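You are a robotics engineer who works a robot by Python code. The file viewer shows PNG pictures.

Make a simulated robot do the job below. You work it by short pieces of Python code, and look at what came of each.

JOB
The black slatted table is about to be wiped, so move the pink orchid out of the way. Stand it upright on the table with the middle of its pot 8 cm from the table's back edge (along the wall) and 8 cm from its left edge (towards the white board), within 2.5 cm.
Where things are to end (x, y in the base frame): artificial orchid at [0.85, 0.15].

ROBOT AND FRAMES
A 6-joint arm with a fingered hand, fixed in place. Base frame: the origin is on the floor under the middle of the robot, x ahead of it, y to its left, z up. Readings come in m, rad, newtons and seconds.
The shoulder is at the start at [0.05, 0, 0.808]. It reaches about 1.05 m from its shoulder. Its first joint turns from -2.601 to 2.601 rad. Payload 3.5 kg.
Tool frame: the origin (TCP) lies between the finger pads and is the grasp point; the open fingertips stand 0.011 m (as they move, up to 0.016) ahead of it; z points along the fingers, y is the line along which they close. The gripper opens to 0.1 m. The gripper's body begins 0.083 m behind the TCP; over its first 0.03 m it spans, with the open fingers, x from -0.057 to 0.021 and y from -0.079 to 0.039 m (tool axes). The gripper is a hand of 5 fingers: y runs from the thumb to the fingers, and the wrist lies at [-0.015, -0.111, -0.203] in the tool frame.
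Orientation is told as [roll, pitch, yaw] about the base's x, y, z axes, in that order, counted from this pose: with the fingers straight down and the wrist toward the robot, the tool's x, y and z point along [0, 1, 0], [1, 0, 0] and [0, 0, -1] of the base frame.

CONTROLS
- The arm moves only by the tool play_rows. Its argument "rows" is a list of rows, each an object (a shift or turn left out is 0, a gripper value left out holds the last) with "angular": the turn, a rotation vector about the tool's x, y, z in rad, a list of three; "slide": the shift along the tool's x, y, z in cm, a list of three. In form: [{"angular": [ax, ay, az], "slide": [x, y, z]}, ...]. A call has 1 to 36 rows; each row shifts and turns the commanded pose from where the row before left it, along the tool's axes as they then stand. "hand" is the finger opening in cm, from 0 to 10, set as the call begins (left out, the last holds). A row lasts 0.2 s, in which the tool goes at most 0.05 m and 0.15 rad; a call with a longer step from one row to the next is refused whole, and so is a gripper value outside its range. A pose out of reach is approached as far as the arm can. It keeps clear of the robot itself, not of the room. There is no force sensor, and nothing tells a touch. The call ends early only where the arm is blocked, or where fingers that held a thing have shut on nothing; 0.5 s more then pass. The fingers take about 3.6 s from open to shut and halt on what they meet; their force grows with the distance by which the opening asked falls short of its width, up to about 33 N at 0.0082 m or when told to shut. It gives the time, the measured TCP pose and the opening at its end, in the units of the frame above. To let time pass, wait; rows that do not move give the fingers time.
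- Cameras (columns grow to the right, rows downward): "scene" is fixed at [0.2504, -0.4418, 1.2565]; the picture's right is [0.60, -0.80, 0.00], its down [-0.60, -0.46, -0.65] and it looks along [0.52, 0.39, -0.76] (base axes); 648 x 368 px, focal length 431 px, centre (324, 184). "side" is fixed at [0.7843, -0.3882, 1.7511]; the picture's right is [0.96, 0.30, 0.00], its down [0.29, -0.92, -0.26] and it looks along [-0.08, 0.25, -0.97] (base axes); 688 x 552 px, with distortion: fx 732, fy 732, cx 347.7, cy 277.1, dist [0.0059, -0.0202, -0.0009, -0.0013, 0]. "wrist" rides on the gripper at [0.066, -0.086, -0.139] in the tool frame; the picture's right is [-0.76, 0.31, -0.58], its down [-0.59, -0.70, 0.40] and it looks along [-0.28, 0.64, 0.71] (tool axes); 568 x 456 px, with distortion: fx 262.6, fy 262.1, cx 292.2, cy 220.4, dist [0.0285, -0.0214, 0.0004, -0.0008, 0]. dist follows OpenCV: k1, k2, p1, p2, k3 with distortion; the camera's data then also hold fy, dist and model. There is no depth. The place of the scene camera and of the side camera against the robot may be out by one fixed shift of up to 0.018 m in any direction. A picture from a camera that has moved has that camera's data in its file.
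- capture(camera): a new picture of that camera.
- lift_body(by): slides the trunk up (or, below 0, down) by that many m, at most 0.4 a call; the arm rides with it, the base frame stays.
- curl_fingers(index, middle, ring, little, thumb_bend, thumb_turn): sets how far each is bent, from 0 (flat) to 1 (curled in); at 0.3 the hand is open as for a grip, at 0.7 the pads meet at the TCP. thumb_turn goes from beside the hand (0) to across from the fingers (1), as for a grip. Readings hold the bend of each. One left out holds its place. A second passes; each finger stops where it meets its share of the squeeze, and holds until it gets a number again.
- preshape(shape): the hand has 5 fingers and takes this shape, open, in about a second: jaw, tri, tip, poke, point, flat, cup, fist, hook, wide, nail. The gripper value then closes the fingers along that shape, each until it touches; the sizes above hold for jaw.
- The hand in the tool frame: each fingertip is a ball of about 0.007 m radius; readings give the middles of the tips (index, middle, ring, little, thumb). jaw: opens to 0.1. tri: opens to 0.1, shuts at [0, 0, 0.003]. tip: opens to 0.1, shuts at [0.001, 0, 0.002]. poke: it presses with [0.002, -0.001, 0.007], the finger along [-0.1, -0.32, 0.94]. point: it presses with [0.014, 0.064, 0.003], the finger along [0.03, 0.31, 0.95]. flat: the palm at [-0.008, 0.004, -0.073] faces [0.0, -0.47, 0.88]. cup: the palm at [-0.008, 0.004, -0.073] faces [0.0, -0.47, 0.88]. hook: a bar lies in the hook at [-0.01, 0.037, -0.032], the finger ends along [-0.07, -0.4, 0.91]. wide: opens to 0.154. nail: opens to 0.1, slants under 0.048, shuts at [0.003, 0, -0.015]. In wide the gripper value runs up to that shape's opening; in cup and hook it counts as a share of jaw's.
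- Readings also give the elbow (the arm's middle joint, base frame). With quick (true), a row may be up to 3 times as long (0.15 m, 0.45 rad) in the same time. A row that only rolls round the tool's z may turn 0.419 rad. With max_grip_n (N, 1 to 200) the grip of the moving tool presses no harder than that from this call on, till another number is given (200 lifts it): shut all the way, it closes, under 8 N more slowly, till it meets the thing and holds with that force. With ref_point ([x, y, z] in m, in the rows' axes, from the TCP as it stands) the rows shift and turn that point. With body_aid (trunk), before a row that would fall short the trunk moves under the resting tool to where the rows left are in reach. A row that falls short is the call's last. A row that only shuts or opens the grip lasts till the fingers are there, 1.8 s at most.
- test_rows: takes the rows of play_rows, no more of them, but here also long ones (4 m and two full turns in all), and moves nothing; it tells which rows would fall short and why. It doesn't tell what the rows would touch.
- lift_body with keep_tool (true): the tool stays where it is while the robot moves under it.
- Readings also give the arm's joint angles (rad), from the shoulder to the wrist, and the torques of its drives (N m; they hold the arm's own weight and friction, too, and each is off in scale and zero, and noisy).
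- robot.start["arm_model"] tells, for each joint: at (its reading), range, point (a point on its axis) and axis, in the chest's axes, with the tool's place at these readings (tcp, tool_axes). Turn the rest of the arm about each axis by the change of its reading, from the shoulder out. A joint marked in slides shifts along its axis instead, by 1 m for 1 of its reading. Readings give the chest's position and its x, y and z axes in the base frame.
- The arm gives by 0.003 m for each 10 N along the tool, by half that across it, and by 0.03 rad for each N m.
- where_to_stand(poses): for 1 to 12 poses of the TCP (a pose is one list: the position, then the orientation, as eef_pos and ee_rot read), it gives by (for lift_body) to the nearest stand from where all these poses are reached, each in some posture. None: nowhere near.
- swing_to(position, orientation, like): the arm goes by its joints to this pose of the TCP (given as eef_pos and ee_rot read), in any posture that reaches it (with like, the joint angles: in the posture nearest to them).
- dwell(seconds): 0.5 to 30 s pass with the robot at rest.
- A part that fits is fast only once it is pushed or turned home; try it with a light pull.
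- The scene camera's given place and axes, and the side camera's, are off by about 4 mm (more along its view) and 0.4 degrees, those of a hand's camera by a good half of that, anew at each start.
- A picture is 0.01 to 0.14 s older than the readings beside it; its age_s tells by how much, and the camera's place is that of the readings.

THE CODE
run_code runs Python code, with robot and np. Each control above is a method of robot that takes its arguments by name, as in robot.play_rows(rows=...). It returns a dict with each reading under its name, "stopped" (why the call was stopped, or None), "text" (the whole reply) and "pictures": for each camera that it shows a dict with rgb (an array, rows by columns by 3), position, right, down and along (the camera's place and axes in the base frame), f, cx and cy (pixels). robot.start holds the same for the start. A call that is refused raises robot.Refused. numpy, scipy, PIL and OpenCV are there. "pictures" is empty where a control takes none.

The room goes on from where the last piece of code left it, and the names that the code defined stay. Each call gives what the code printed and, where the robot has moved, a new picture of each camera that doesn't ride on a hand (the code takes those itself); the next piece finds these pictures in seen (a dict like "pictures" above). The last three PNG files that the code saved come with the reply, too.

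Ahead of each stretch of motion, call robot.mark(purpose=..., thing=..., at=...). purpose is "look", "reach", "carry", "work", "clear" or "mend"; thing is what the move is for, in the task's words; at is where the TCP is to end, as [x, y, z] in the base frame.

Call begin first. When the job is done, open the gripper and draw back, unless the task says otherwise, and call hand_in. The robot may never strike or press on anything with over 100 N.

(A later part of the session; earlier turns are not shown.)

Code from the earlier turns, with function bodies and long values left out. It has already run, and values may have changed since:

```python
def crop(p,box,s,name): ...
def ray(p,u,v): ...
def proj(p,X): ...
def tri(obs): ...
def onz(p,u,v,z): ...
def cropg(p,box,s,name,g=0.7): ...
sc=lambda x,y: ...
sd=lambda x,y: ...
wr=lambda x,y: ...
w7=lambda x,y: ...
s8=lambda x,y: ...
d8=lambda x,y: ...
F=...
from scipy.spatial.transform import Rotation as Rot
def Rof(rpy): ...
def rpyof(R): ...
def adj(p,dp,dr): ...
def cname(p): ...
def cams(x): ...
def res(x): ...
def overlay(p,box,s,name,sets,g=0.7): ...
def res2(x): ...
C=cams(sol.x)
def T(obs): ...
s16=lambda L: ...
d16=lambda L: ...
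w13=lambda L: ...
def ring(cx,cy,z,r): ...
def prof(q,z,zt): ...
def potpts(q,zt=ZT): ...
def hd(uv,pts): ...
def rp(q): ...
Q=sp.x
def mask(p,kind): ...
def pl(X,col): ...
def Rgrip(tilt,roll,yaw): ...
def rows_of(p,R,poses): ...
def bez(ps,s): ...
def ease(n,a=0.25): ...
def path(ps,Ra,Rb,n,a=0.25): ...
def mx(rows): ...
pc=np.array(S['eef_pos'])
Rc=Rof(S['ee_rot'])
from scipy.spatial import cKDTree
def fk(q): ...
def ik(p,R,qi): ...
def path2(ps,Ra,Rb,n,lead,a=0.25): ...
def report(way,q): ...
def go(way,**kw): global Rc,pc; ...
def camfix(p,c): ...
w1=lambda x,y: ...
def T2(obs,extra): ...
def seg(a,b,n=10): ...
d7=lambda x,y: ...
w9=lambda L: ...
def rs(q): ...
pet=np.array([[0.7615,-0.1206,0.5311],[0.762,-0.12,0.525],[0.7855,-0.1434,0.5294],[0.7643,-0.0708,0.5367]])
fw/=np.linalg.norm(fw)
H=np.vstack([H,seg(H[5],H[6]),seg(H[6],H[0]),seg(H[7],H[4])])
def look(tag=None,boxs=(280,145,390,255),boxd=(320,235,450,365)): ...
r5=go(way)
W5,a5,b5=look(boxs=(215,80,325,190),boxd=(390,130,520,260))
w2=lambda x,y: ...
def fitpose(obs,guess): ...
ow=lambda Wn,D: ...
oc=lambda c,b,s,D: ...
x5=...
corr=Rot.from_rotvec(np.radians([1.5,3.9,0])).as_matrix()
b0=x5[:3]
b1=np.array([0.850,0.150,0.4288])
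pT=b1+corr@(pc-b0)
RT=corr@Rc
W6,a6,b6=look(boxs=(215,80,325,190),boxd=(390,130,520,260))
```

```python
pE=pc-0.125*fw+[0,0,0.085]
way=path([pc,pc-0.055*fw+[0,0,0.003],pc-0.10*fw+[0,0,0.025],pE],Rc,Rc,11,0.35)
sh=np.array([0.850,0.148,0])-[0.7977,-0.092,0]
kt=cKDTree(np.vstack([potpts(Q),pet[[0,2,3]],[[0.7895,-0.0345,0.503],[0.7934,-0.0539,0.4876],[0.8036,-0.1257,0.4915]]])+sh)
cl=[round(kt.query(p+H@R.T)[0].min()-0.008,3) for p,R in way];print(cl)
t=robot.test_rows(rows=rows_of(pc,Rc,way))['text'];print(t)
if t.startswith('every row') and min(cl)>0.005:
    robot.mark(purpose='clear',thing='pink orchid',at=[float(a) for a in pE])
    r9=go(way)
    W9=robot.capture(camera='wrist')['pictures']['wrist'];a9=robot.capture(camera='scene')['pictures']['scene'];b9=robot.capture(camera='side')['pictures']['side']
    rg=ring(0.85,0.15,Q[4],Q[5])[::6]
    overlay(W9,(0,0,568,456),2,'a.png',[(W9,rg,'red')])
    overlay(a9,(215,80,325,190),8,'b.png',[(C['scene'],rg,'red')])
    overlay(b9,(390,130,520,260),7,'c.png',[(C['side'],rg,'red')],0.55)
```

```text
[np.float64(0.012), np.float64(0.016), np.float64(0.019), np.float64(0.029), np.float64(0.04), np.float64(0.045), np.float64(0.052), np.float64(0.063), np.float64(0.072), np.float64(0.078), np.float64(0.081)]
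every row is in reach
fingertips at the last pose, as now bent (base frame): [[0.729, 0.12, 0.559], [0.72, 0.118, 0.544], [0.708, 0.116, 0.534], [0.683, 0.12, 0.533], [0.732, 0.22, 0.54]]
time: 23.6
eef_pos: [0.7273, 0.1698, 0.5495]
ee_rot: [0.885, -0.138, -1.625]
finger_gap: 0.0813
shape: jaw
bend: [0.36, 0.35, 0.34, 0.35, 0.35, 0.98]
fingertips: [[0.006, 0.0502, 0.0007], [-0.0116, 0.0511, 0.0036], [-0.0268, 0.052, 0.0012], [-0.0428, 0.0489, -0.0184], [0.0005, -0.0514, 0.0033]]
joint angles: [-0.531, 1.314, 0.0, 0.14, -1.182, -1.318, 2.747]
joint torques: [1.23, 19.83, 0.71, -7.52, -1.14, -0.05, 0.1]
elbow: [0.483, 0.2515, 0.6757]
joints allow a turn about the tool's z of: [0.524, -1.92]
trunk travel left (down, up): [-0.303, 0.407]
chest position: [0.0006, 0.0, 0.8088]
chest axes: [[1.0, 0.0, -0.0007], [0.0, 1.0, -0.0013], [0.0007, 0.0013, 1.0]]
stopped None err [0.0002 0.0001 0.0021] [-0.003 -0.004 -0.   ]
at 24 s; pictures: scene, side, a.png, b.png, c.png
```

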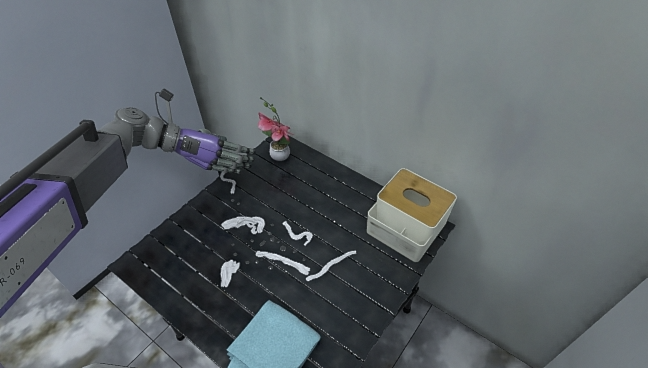

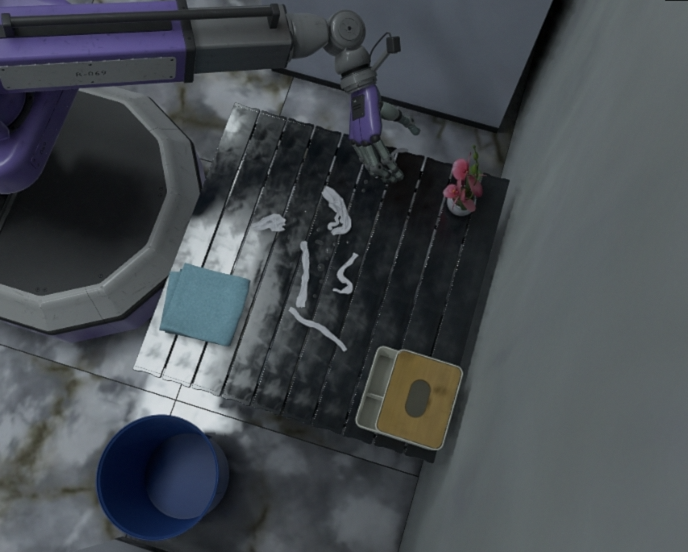

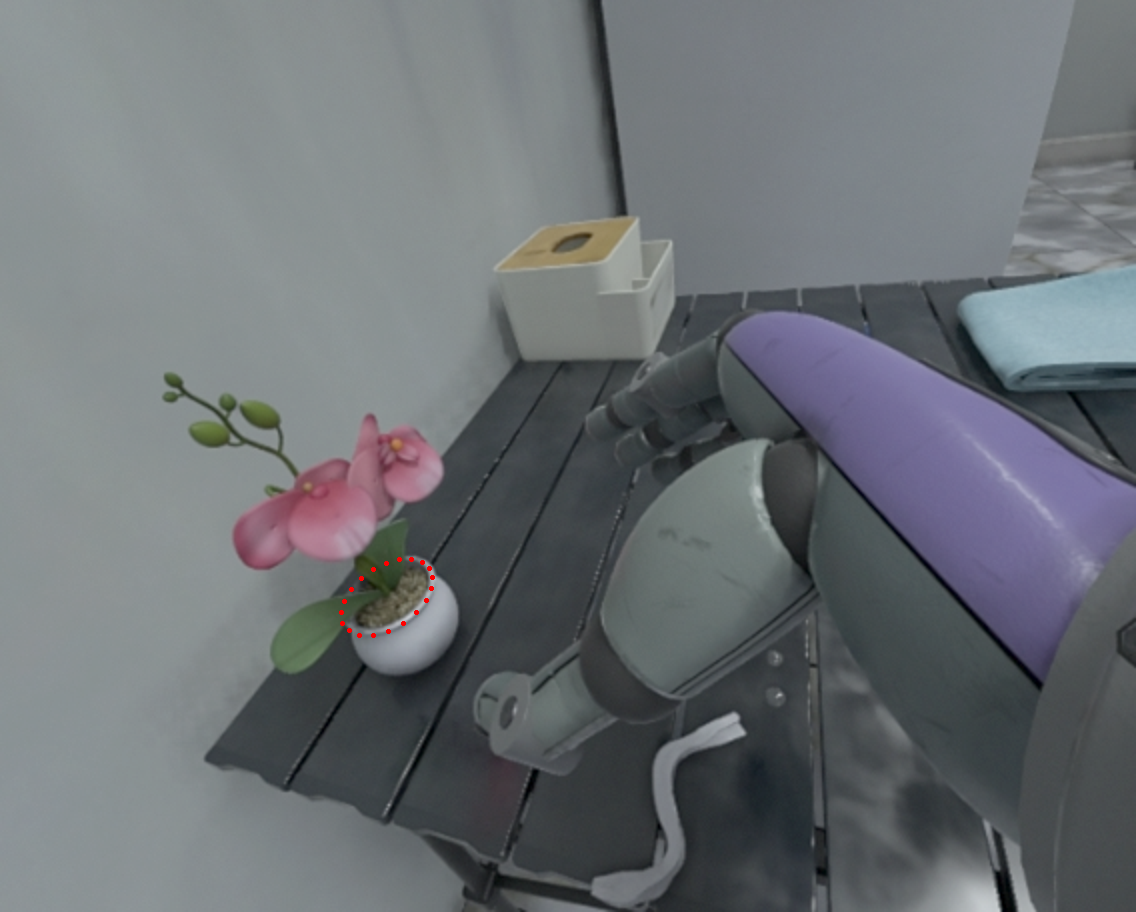

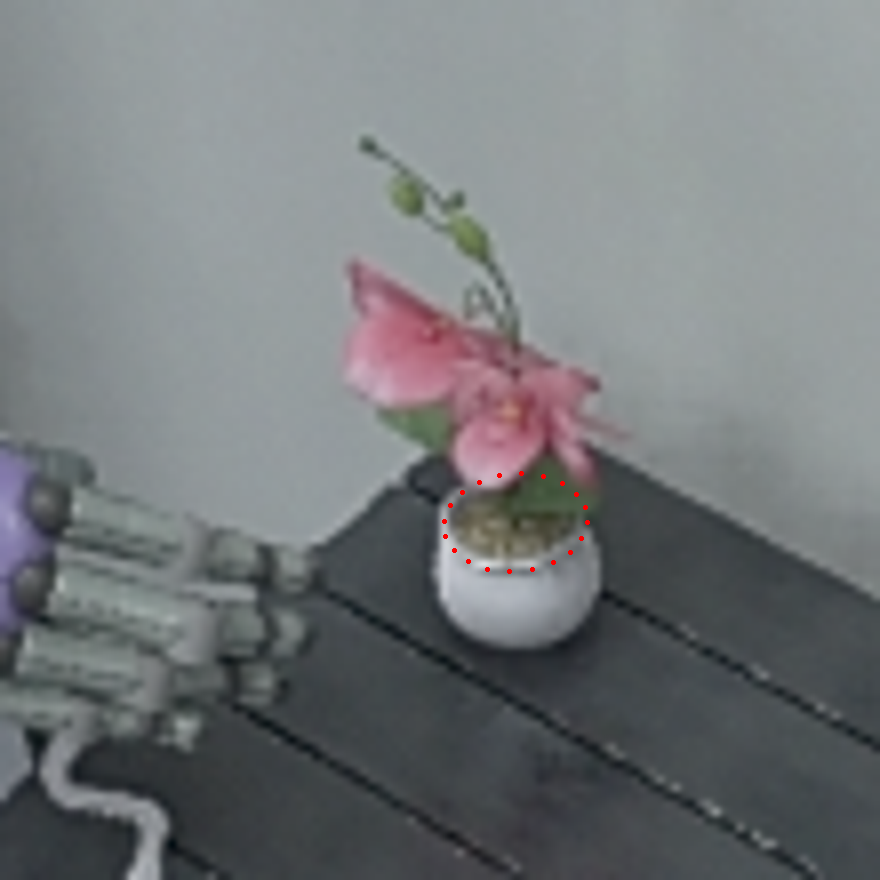

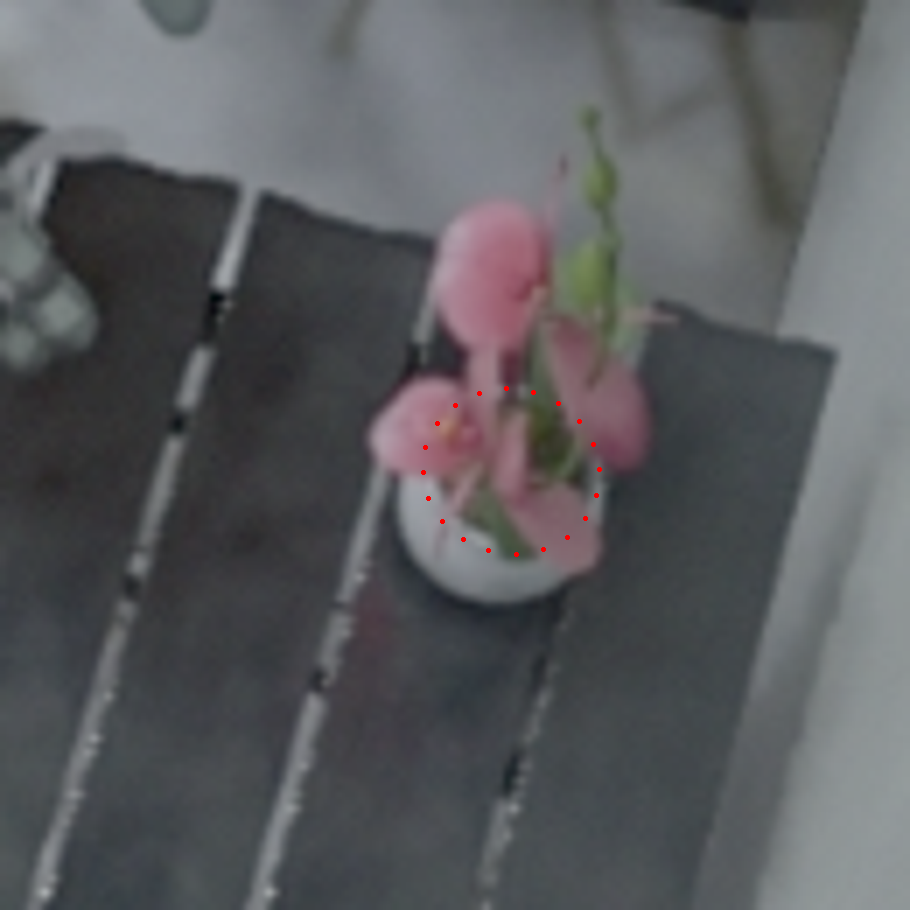

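Request:
hand_in()

```text
Handed in.
```

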